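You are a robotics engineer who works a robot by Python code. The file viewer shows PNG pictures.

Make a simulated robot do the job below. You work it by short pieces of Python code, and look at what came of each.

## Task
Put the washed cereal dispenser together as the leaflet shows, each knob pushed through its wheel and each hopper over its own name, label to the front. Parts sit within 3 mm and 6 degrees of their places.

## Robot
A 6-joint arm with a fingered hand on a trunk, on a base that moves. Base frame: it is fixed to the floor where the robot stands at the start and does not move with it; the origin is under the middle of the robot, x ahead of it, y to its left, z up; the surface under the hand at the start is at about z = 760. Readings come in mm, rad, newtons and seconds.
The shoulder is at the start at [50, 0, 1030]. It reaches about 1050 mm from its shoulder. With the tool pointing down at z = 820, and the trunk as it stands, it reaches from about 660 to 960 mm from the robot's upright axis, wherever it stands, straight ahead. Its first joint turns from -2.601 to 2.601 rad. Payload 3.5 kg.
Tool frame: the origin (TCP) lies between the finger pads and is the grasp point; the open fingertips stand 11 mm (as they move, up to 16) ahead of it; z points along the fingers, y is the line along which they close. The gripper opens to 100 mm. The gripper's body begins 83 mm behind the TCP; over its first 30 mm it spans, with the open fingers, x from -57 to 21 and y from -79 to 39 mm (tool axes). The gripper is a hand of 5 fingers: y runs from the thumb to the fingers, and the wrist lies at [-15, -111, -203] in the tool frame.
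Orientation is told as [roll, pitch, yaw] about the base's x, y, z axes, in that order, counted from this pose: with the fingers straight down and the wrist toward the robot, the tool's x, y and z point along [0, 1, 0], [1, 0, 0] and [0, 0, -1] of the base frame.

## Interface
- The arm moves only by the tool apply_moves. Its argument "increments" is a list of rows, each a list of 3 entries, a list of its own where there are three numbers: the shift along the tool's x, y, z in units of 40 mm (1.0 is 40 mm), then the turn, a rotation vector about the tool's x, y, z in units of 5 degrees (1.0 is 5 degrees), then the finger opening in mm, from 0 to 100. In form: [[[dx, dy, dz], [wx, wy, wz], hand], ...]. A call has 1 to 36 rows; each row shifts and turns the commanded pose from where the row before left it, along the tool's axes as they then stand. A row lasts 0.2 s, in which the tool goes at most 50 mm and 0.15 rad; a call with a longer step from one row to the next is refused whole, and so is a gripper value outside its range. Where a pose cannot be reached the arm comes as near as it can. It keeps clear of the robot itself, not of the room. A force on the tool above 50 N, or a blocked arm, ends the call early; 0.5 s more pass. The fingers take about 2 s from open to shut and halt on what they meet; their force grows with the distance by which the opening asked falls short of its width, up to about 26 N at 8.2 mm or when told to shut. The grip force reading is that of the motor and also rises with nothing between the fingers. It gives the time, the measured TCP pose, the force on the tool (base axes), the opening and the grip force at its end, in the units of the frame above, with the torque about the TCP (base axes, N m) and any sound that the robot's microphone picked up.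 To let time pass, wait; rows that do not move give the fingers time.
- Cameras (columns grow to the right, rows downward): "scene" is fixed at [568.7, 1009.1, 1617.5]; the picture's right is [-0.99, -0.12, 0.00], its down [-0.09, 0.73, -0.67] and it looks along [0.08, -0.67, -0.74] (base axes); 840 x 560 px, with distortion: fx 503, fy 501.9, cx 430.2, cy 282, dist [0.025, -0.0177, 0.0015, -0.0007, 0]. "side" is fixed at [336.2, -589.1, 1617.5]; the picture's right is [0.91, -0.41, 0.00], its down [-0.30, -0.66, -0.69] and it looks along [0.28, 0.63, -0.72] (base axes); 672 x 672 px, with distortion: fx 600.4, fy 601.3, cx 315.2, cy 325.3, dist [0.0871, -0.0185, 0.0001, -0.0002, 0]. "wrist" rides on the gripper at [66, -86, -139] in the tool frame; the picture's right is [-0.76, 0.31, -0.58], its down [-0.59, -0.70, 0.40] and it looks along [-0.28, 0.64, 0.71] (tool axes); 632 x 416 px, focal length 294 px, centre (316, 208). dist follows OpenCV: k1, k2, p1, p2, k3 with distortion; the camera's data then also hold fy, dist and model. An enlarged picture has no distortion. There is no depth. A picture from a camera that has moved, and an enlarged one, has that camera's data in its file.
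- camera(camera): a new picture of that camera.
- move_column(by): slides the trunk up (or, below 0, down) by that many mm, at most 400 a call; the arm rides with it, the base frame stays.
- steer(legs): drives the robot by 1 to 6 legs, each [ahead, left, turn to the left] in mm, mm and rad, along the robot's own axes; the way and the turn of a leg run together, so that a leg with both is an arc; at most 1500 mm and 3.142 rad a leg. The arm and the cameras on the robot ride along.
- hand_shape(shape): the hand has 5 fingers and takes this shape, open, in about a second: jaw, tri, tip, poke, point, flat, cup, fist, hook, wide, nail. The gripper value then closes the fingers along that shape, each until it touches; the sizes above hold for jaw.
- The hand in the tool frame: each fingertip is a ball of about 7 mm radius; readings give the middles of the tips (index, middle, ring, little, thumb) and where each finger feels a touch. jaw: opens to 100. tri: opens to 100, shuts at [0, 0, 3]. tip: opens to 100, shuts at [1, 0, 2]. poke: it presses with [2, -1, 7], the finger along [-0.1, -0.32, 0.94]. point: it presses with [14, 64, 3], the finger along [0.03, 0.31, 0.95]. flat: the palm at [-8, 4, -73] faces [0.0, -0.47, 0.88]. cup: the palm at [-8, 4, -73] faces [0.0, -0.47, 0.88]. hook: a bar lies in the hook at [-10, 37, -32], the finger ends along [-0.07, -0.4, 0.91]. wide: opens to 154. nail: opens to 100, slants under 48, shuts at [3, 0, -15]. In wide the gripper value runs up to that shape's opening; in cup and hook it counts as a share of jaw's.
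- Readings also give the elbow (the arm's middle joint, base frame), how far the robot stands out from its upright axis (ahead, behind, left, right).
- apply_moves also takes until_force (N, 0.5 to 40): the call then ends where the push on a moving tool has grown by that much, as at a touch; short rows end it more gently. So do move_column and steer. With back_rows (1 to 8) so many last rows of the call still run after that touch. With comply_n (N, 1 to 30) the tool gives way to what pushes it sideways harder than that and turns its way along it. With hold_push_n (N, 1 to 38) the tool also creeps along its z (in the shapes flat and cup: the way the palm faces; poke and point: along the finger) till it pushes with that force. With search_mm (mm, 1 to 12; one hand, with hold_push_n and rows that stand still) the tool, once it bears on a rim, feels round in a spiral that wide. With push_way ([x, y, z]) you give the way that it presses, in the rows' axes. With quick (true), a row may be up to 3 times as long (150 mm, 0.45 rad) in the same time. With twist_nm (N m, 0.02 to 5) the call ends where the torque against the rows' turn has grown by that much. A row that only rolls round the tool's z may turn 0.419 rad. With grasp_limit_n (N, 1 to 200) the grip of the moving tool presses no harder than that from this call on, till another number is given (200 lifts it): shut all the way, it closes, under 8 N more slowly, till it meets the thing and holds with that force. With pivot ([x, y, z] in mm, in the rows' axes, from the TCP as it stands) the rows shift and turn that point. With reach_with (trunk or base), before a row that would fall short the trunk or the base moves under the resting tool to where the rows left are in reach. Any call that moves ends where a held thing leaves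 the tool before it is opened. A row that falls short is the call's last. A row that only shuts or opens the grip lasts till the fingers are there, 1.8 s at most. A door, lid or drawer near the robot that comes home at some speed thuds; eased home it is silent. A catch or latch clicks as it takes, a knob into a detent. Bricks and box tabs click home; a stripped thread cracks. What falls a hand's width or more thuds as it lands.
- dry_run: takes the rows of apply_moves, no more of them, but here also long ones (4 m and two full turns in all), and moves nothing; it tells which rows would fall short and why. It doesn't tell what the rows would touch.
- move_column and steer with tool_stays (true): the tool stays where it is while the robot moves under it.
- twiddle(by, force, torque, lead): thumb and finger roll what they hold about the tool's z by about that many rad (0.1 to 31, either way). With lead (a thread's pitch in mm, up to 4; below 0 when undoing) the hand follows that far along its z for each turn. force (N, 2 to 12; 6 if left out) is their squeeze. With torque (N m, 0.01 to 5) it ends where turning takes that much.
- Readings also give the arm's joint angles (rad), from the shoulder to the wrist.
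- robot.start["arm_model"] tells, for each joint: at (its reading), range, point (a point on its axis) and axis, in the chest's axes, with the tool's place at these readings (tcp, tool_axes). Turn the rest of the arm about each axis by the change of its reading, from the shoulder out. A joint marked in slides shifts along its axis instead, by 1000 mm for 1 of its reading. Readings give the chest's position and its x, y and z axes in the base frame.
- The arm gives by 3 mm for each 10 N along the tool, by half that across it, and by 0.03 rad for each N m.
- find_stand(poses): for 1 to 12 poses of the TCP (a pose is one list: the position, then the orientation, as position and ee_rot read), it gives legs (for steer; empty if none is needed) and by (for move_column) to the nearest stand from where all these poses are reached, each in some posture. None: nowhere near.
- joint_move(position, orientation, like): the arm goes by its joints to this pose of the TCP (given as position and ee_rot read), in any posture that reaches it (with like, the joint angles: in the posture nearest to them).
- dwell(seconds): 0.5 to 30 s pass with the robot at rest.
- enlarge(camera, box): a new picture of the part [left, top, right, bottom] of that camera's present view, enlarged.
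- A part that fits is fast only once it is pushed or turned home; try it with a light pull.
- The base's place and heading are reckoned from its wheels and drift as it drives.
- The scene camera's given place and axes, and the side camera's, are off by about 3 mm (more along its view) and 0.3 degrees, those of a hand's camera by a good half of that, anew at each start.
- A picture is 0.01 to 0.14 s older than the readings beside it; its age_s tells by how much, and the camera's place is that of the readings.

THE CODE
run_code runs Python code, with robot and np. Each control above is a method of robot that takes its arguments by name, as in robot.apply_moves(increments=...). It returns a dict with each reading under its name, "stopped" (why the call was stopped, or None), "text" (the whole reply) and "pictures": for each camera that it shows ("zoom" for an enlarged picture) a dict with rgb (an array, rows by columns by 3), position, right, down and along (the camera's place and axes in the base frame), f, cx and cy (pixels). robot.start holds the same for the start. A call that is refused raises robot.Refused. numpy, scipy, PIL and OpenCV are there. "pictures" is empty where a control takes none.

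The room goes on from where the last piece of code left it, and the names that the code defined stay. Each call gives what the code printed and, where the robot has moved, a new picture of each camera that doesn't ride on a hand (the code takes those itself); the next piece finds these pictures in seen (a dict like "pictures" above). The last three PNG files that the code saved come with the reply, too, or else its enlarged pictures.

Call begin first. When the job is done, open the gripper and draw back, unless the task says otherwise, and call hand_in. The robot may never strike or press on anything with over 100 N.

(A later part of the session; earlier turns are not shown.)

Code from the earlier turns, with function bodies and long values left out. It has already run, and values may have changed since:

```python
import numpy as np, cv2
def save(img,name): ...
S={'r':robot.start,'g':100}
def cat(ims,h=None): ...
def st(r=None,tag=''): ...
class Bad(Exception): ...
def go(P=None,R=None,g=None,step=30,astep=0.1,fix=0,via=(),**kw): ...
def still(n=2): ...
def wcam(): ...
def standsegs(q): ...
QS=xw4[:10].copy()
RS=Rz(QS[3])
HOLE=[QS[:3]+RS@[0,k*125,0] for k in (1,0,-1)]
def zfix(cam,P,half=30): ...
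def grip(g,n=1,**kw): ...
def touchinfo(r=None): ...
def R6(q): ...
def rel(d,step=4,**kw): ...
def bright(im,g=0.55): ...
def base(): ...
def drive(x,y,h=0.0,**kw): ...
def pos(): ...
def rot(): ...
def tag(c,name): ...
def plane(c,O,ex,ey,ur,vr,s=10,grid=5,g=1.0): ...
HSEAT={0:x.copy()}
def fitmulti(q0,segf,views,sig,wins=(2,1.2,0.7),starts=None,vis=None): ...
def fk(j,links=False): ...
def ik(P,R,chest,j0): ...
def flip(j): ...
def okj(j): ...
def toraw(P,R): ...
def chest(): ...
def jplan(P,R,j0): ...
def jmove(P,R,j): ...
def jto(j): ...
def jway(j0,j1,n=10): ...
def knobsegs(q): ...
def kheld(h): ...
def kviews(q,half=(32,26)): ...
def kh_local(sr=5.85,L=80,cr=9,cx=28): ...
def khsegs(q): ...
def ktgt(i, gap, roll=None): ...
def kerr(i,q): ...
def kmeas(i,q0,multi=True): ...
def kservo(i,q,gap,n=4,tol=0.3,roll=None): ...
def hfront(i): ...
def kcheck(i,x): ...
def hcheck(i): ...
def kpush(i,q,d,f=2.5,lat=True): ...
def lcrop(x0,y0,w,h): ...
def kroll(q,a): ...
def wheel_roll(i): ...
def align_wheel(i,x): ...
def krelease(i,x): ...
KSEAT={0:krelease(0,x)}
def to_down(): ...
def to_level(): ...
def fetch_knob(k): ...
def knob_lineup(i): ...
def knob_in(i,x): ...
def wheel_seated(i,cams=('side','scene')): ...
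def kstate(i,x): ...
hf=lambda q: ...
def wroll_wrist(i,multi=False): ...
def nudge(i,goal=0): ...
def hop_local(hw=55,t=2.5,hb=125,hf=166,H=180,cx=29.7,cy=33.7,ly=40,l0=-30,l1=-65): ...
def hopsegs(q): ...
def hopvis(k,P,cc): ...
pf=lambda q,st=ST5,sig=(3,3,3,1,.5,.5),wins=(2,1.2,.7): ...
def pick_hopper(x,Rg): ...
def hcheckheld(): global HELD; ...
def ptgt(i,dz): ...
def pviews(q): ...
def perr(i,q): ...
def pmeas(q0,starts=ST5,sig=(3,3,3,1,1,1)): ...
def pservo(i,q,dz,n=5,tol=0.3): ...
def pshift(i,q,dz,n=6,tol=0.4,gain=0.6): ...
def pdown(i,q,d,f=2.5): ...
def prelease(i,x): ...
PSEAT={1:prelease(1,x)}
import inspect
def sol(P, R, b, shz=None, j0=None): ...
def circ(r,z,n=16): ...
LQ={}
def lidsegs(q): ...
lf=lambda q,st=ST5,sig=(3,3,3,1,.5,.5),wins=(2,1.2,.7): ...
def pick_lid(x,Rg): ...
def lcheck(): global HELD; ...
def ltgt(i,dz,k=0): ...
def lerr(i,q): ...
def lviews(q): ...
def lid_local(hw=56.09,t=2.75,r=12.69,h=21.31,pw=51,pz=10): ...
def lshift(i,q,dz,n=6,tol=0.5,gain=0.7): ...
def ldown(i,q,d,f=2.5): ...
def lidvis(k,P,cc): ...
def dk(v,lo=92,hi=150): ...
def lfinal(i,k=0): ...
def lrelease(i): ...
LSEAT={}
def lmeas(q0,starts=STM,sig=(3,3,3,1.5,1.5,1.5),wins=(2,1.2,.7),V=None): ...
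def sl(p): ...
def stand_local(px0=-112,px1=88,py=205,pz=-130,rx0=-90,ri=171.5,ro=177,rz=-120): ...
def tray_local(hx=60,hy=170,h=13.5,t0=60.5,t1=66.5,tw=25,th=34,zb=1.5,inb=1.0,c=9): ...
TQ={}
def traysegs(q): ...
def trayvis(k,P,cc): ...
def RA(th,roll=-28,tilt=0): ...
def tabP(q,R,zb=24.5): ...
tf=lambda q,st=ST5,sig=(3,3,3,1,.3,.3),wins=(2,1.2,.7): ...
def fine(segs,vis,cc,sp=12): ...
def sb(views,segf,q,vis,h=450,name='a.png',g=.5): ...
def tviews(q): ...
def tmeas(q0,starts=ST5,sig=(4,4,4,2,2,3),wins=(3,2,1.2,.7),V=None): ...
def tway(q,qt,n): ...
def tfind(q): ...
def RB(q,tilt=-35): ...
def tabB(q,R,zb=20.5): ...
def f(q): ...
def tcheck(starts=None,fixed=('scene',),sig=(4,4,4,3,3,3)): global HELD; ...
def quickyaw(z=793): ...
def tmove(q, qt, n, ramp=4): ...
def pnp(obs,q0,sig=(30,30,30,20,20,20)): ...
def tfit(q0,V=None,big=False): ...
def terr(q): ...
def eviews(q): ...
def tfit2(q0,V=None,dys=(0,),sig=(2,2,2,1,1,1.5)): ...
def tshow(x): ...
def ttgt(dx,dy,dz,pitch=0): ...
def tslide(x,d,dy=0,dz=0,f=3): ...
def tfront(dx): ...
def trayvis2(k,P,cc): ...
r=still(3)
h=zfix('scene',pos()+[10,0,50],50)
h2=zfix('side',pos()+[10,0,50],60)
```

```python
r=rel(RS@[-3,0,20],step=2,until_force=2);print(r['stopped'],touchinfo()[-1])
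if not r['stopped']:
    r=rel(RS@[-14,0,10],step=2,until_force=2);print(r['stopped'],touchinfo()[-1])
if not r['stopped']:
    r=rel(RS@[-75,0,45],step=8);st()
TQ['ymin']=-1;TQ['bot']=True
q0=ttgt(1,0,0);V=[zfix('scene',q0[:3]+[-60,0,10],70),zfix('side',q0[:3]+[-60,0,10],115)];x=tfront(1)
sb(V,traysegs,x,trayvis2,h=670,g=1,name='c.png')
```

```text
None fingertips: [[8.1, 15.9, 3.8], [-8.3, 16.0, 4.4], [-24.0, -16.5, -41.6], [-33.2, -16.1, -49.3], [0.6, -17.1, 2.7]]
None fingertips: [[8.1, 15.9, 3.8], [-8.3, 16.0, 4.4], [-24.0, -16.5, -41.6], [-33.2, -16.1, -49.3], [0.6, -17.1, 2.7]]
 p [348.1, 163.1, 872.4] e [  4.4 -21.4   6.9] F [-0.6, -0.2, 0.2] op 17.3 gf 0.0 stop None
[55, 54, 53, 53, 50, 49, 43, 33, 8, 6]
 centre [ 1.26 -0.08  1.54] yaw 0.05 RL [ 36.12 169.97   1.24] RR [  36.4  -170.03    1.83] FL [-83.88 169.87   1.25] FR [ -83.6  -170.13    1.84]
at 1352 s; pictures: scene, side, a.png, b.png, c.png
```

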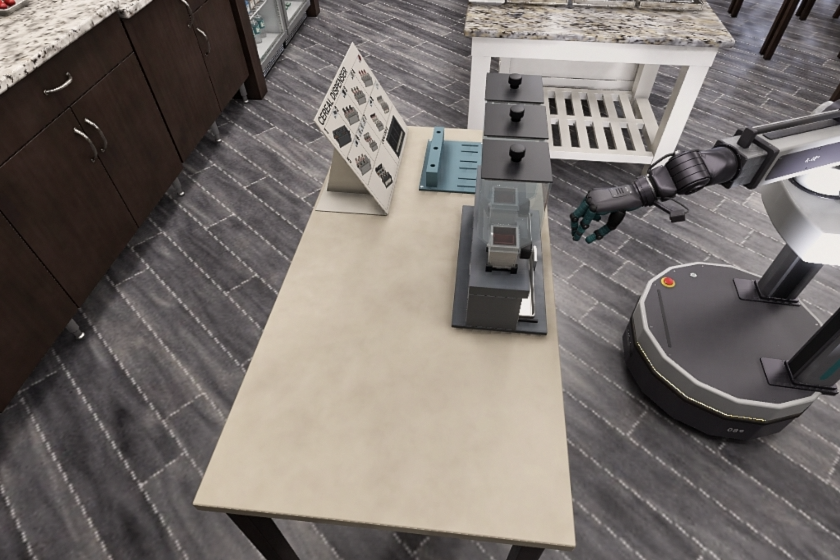

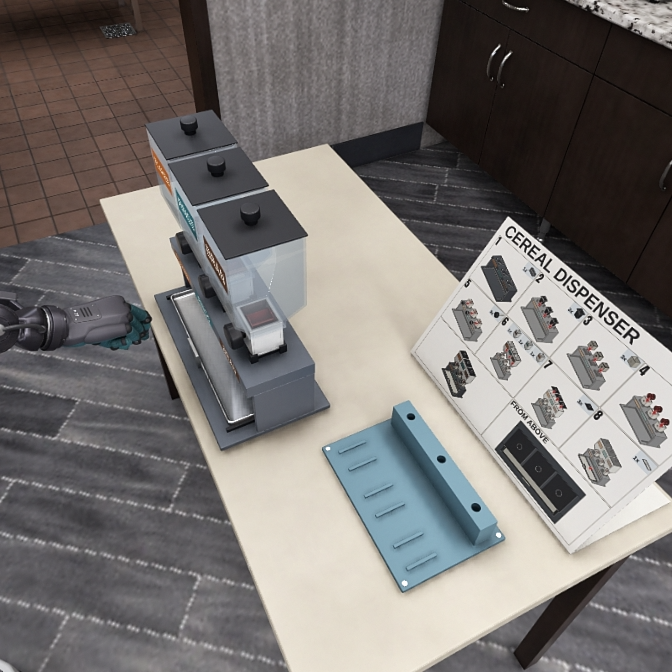

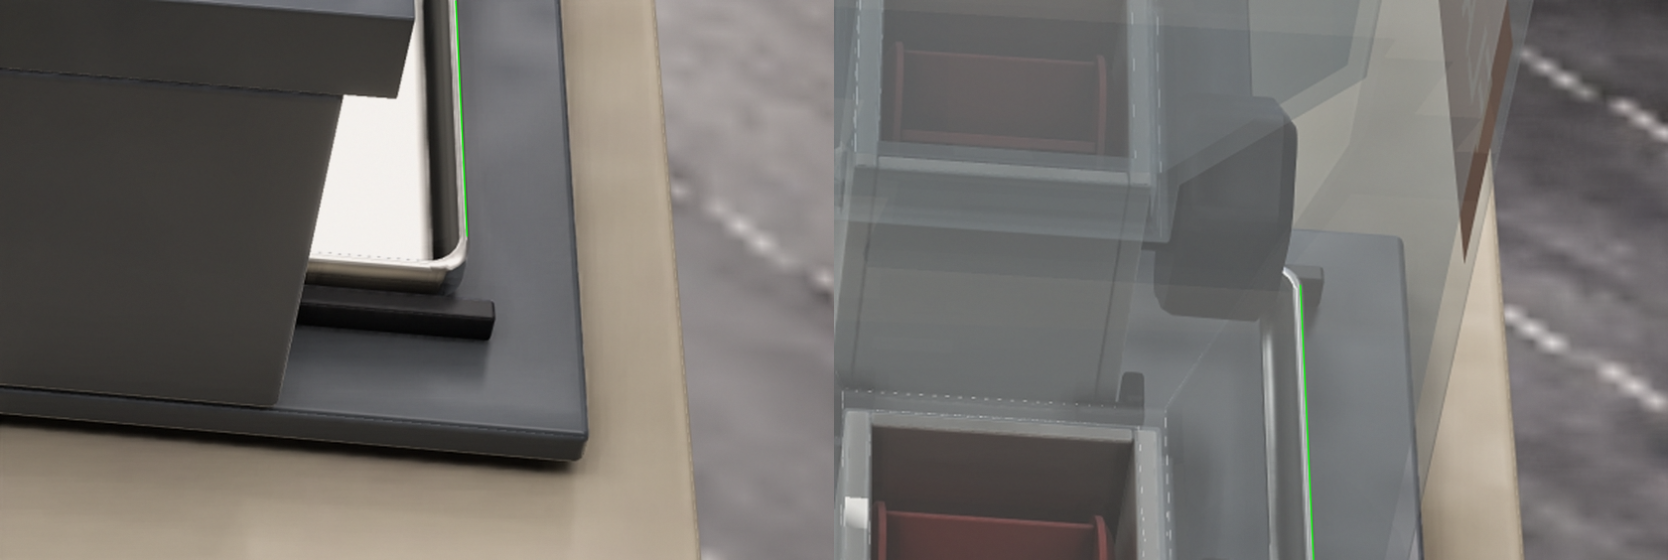

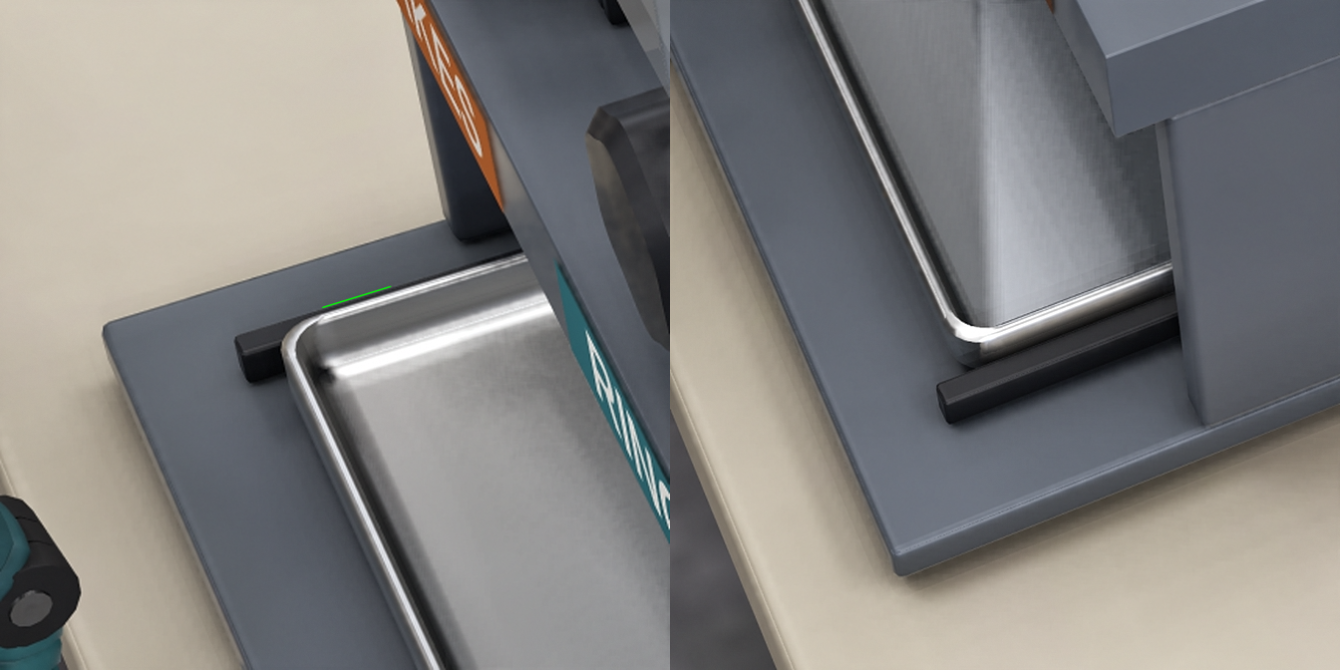

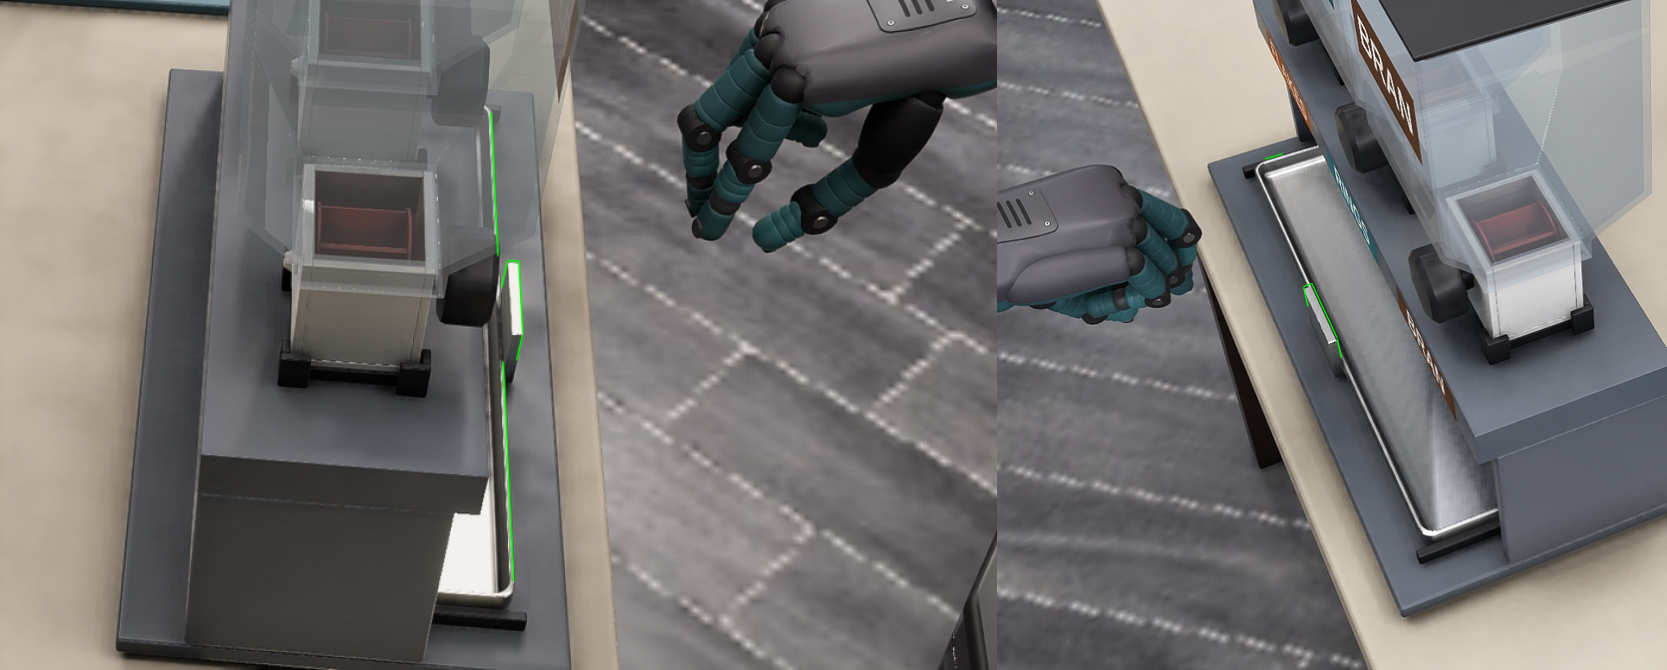

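```python
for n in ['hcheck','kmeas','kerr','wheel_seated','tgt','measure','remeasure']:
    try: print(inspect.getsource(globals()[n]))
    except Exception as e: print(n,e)
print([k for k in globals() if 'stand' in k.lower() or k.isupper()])
LF={};PF={}
for i in range(3):
    LF[i]=lfinal(i);print('   moved',LF[i]-LSEAT[i])
for i in range(3):
    PF[i]=pmeas(PSEAT[i]);print('hopper',i,perr(i,PF[i]),PF[i]-np.r_[HOLE[i]+[0,0,236],QS[3],0,0],S['sc'][:3])
```

```text
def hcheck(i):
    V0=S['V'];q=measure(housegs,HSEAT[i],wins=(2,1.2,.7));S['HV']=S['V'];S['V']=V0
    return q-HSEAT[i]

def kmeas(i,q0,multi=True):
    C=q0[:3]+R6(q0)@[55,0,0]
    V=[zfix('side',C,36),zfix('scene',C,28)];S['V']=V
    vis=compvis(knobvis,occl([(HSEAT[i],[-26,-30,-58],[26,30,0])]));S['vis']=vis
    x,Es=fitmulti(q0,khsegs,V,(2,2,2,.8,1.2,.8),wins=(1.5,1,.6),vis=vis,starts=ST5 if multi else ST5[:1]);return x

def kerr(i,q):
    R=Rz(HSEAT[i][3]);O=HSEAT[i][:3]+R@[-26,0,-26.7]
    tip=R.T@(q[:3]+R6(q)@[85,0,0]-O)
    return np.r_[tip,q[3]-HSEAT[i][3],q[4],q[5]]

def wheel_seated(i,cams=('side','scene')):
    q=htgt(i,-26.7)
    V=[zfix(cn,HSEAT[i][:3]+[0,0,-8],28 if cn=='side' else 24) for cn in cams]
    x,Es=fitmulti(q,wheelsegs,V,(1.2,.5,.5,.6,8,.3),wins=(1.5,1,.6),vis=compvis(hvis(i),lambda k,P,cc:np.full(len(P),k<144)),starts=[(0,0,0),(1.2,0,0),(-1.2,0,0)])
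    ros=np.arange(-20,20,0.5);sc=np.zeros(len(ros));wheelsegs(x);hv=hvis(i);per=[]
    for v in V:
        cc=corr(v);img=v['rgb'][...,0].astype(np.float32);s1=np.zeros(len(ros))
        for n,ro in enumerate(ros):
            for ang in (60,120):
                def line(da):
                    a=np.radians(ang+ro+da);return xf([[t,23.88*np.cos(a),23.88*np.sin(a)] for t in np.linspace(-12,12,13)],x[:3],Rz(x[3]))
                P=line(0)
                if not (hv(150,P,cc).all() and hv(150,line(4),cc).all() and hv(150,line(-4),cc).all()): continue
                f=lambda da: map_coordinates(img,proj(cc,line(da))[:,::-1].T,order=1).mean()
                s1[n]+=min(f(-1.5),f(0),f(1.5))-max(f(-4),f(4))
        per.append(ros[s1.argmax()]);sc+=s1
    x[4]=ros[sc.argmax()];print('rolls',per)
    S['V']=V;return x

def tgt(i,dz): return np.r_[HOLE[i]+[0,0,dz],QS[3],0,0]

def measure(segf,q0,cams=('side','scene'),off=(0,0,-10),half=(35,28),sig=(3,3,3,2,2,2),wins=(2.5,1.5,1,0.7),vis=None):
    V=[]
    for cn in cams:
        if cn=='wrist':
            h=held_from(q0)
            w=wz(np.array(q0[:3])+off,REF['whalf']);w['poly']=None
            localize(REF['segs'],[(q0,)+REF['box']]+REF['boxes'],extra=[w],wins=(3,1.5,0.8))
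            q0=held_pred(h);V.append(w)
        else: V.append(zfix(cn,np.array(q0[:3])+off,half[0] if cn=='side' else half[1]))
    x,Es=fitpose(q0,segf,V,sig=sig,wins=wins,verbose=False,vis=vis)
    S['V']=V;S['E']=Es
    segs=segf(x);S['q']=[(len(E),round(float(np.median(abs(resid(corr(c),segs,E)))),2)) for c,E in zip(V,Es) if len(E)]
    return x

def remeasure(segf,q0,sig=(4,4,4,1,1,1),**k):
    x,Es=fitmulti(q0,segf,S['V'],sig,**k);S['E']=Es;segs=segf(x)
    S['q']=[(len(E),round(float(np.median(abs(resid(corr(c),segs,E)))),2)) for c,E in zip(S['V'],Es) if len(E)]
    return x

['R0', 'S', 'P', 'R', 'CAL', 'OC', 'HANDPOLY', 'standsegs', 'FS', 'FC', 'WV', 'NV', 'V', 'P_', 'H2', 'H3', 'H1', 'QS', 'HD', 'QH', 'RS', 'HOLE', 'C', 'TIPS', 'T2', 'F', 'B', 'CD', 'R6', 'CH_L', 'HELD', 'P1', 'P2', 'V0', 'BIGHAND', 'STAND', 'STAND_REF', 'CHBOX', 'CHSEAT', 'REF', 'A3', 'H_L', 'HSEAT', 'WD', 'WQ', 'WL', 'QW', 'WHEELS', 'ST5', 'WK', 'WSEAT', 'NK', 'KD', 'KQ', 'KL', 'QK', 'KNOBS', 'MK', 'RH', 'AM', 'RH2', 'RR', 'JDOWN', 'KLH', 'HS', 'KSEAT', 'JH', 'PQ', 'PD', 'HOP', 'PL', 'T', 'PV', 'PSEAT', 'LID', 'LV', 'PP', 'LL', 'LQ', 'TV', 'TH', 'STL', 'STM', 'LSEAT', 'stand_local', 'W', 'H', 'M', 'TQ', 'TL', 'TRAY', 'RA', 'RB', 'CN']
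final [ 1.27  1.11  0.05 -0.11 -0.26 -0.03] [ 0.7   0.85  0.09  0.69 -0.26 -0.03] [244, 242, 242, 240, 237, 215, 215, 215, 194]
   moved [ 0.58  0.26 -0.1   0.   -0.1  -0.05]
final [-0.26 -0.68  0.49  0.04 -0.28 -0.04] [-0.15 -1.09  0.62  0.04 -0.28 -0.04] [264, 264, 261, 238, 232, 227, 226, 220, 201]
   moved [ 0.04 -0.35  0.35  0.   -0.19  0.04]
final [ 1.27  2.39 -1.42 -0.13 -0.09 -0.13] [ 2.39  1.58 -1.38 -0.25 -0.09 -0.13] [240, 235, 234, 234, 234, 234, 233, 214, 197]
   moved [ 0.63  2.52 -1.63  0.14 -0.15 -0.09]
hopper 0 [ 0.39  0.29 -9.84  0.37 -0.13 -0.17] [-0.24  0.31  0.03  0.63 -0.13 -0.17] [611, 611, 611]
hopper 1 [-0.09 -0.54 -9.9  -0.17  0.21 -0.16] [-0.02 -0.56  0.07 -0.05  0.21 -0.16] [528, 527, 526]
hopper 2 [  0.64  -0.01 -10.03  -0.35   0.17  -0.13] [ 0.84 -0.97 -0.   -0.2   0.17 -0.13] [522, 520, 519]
at 1352 s; pictures: a.png
```

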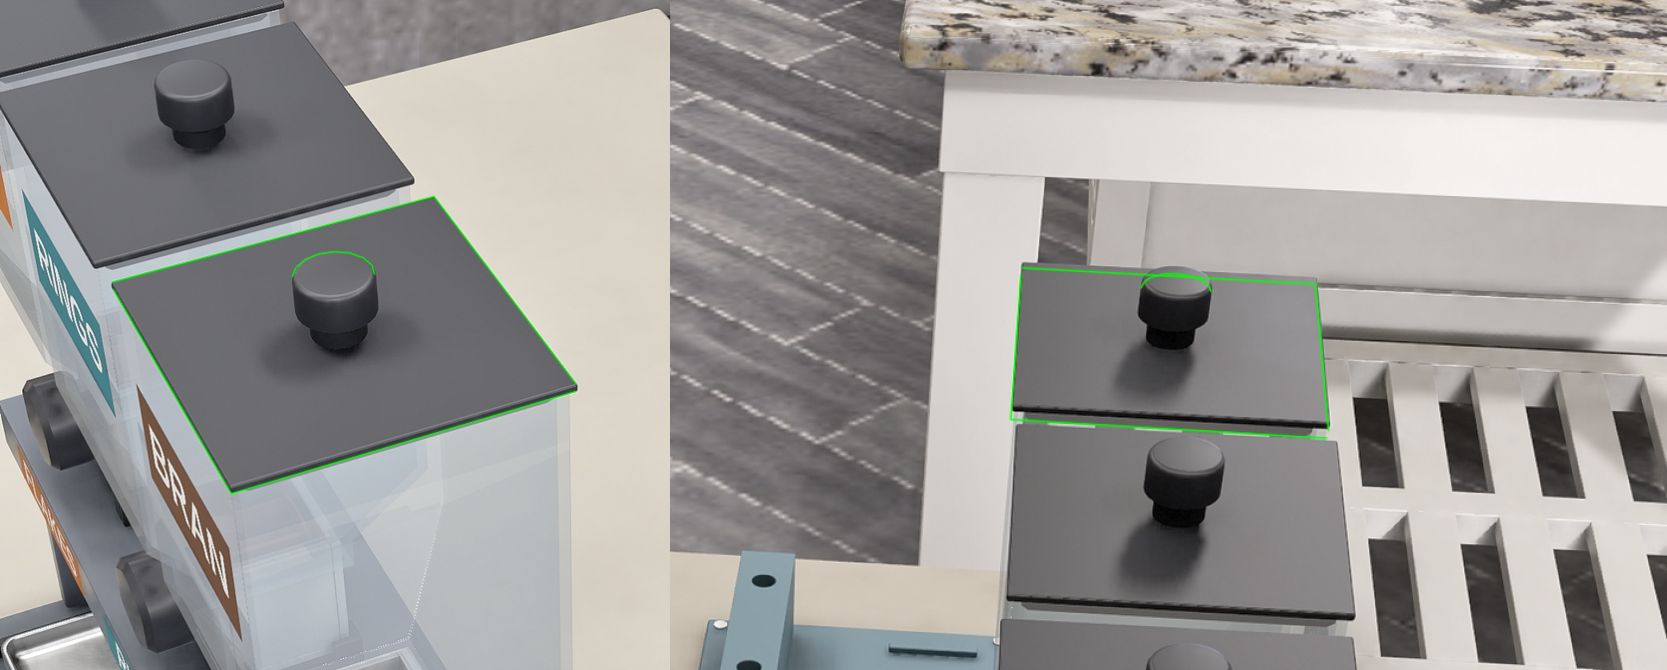

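```python
LQ['plug']=False
for i in range(3):
    V=lviews(LSEAT[i]);D=[dk(V[0],60,135),dk(V[1],50,150)]
    x,_=fitmulti(LSEAT[i],lidsegs,D,(2,2,1,1,1,1),wins=(.9,.7,.5),vis=lidvis,starts=[(0,0,0)])
    e=x-np.r_[HOLE[i]+[0,0,239],QS[3],0,0];print('lid',i,'to hopper',lerr(i,x),'to stand',e,np.linalg.norm(e[:3]).round(2),S['sc'])
sb(V,lidsegs,x,lidvis,h=600,g=.7)
for i in range(3):
    print('housing',i,hcheck(i),HSEAT[i][:3]-HOLE[i])
    k=kmeas(i,KSEAT[i],multi=False);print('knob',i,kerr(i,k),k-KSEAT[i])
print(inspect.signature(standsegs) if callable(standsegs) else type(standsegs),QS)
z=[zfix('side',HOLE[1]+[0,0,90],230)]
save(z[0]['rgb'],'b.png')
```

```text
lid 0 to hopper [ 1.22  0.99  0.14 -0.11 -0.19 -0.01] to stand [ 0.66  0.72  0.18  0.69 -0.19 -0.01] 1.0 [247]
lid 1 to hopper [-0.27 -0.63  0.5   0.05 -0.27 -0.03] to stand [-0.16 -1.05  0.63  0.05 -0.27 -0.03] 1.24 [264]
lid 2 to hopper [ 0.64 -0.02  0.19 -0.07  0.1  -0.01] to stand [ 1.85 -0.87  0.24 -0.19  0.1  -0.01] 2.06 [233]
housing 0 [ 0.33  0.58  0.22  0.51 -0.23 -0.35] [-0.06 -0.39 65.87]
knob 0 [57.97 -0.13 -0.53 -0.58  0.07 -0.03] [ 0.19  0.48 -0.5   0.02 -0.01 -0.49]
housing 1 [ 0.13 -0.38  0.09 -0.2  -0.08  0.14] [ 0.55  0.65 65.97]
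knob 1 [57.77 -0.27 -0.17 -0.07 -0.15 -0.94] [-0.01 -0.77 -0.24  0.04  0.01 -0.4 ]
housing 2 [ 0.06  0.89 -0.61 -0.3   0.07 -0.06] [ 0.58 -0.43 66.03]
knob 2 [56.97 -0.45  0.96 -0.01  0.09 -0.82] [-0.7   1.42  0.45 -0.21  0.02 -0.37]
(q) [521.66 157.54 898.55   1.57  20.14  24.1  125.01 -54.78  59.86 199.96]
at 1352 s; pictures: a.png, b.png
```

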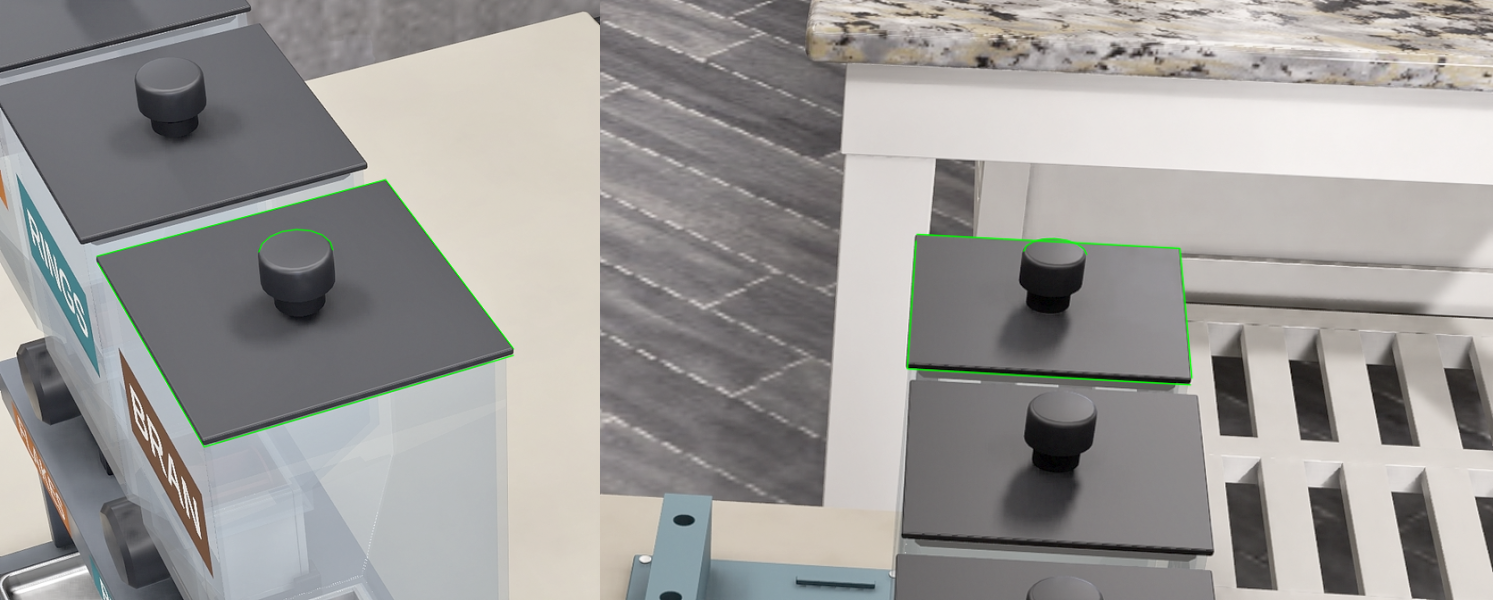

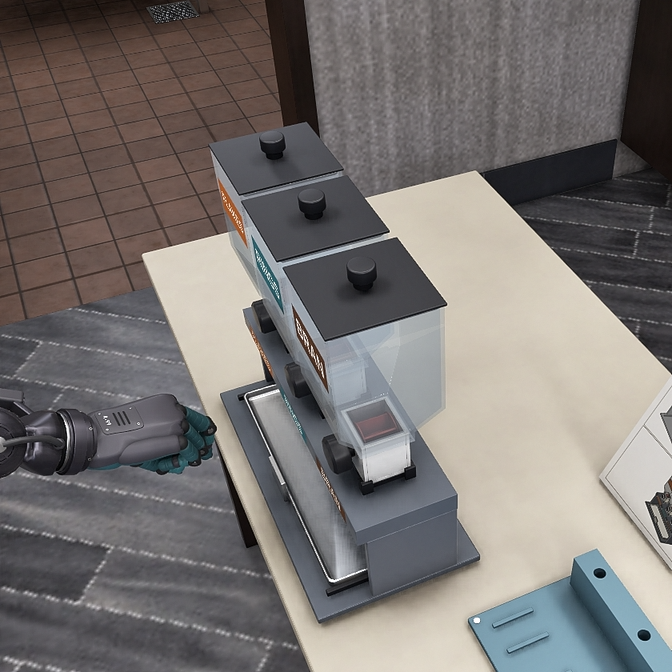

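```python
grip(60,2)
drive(-380,-120,base()[2])
try:
    go([290,190,930],RA(8,0,-45),step=20,astep=.06)
except Bad as e: print(e)
grip(90,3);st()
w=wcam();im=cv2.resize(w['rgb'],None,fx=2,fy=2,interpolation=cv2.INTER_CUBIC);save(im,'a.png')
c=tag(w,'wrist');save(plane(c,QS[:3]+RS@[-55,0,0],RS@[0,-1,0],[0,0,1],(-230,230),(-150,280),s=2,grid=0,g=.8),'b.png')
save(cat([bright(zfix('side',HOLE[2]+[-10,0,45],45)['rgb'],.8),bright(zfix('scene',HOLE[1]+[0,0,40],60)['rgb'],.8)],600),'c.png')
```

```text
base [-380.9  -126.     -0.01] None
 p [294.7, 186.7, 928.3] e [  0.  -44.6   7.7] F [0.2, 0.0, -0.4] op 90.4 gf 0.1 stop None
at 1358 s; pictures: scene, side, a.png, b.png, c.png
```

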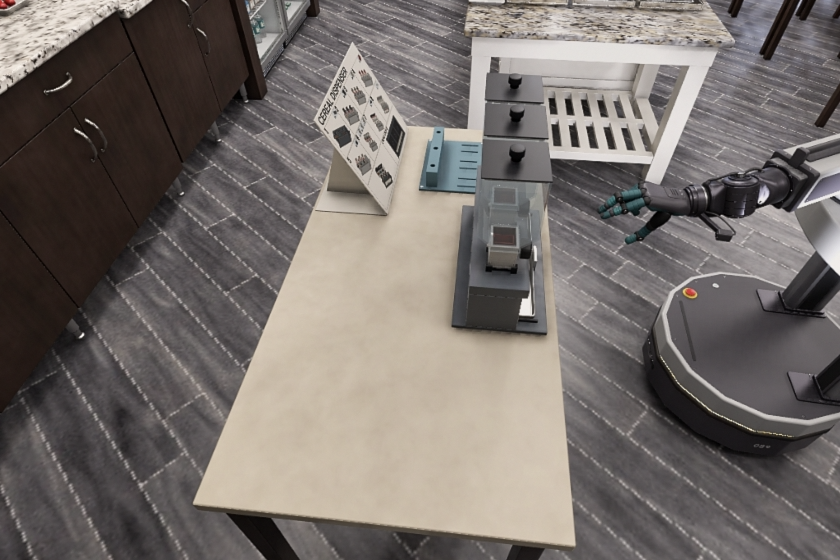

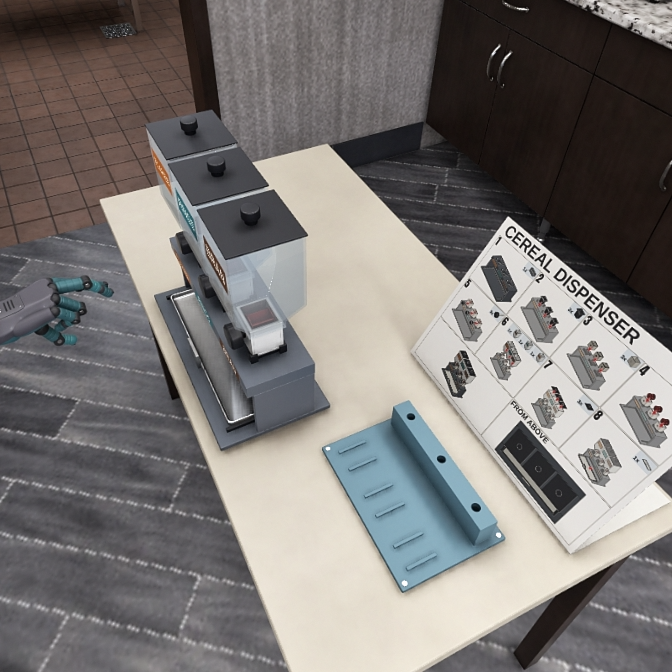

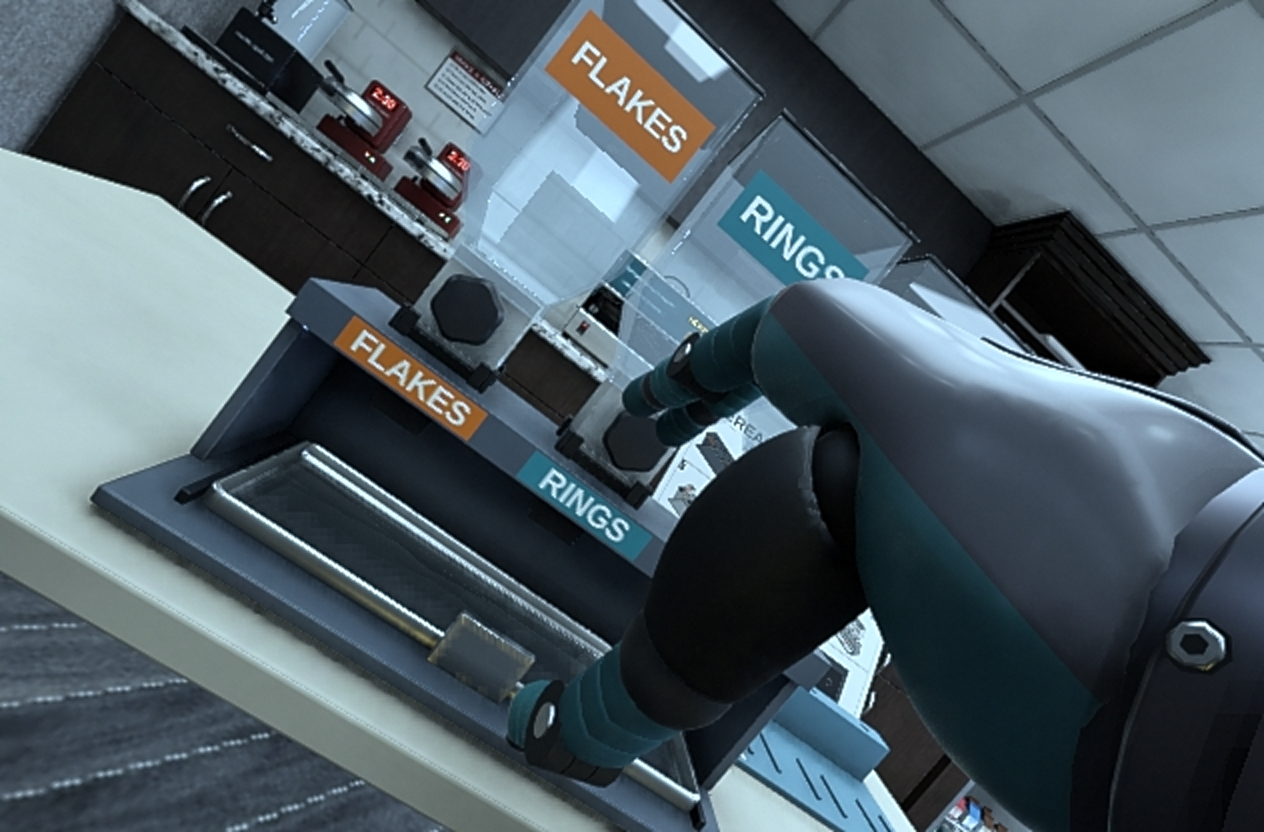

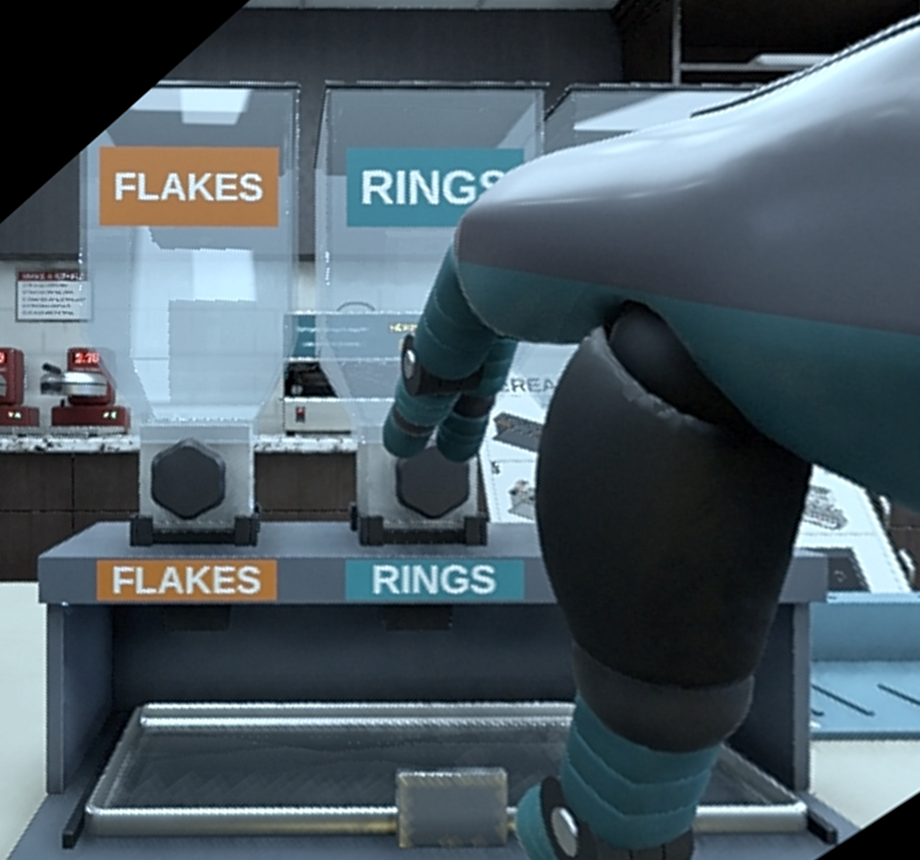

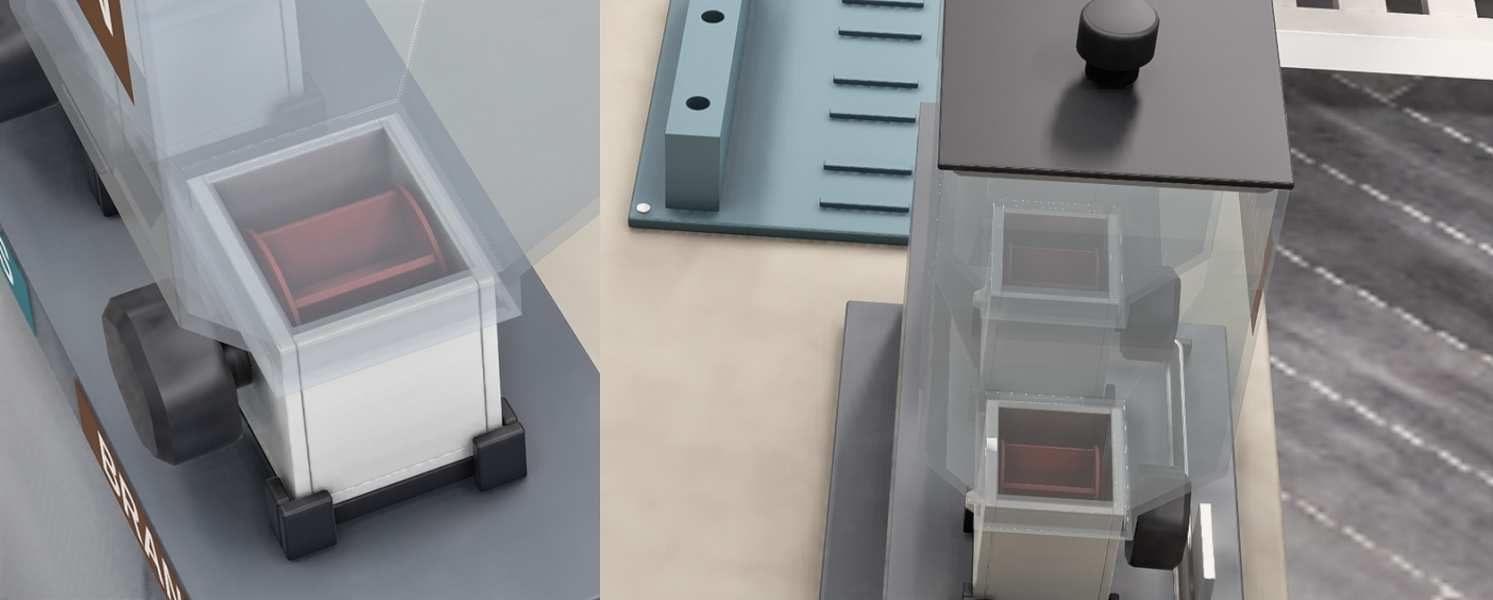

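Request:
hand_in()

```text
Handed in.
```

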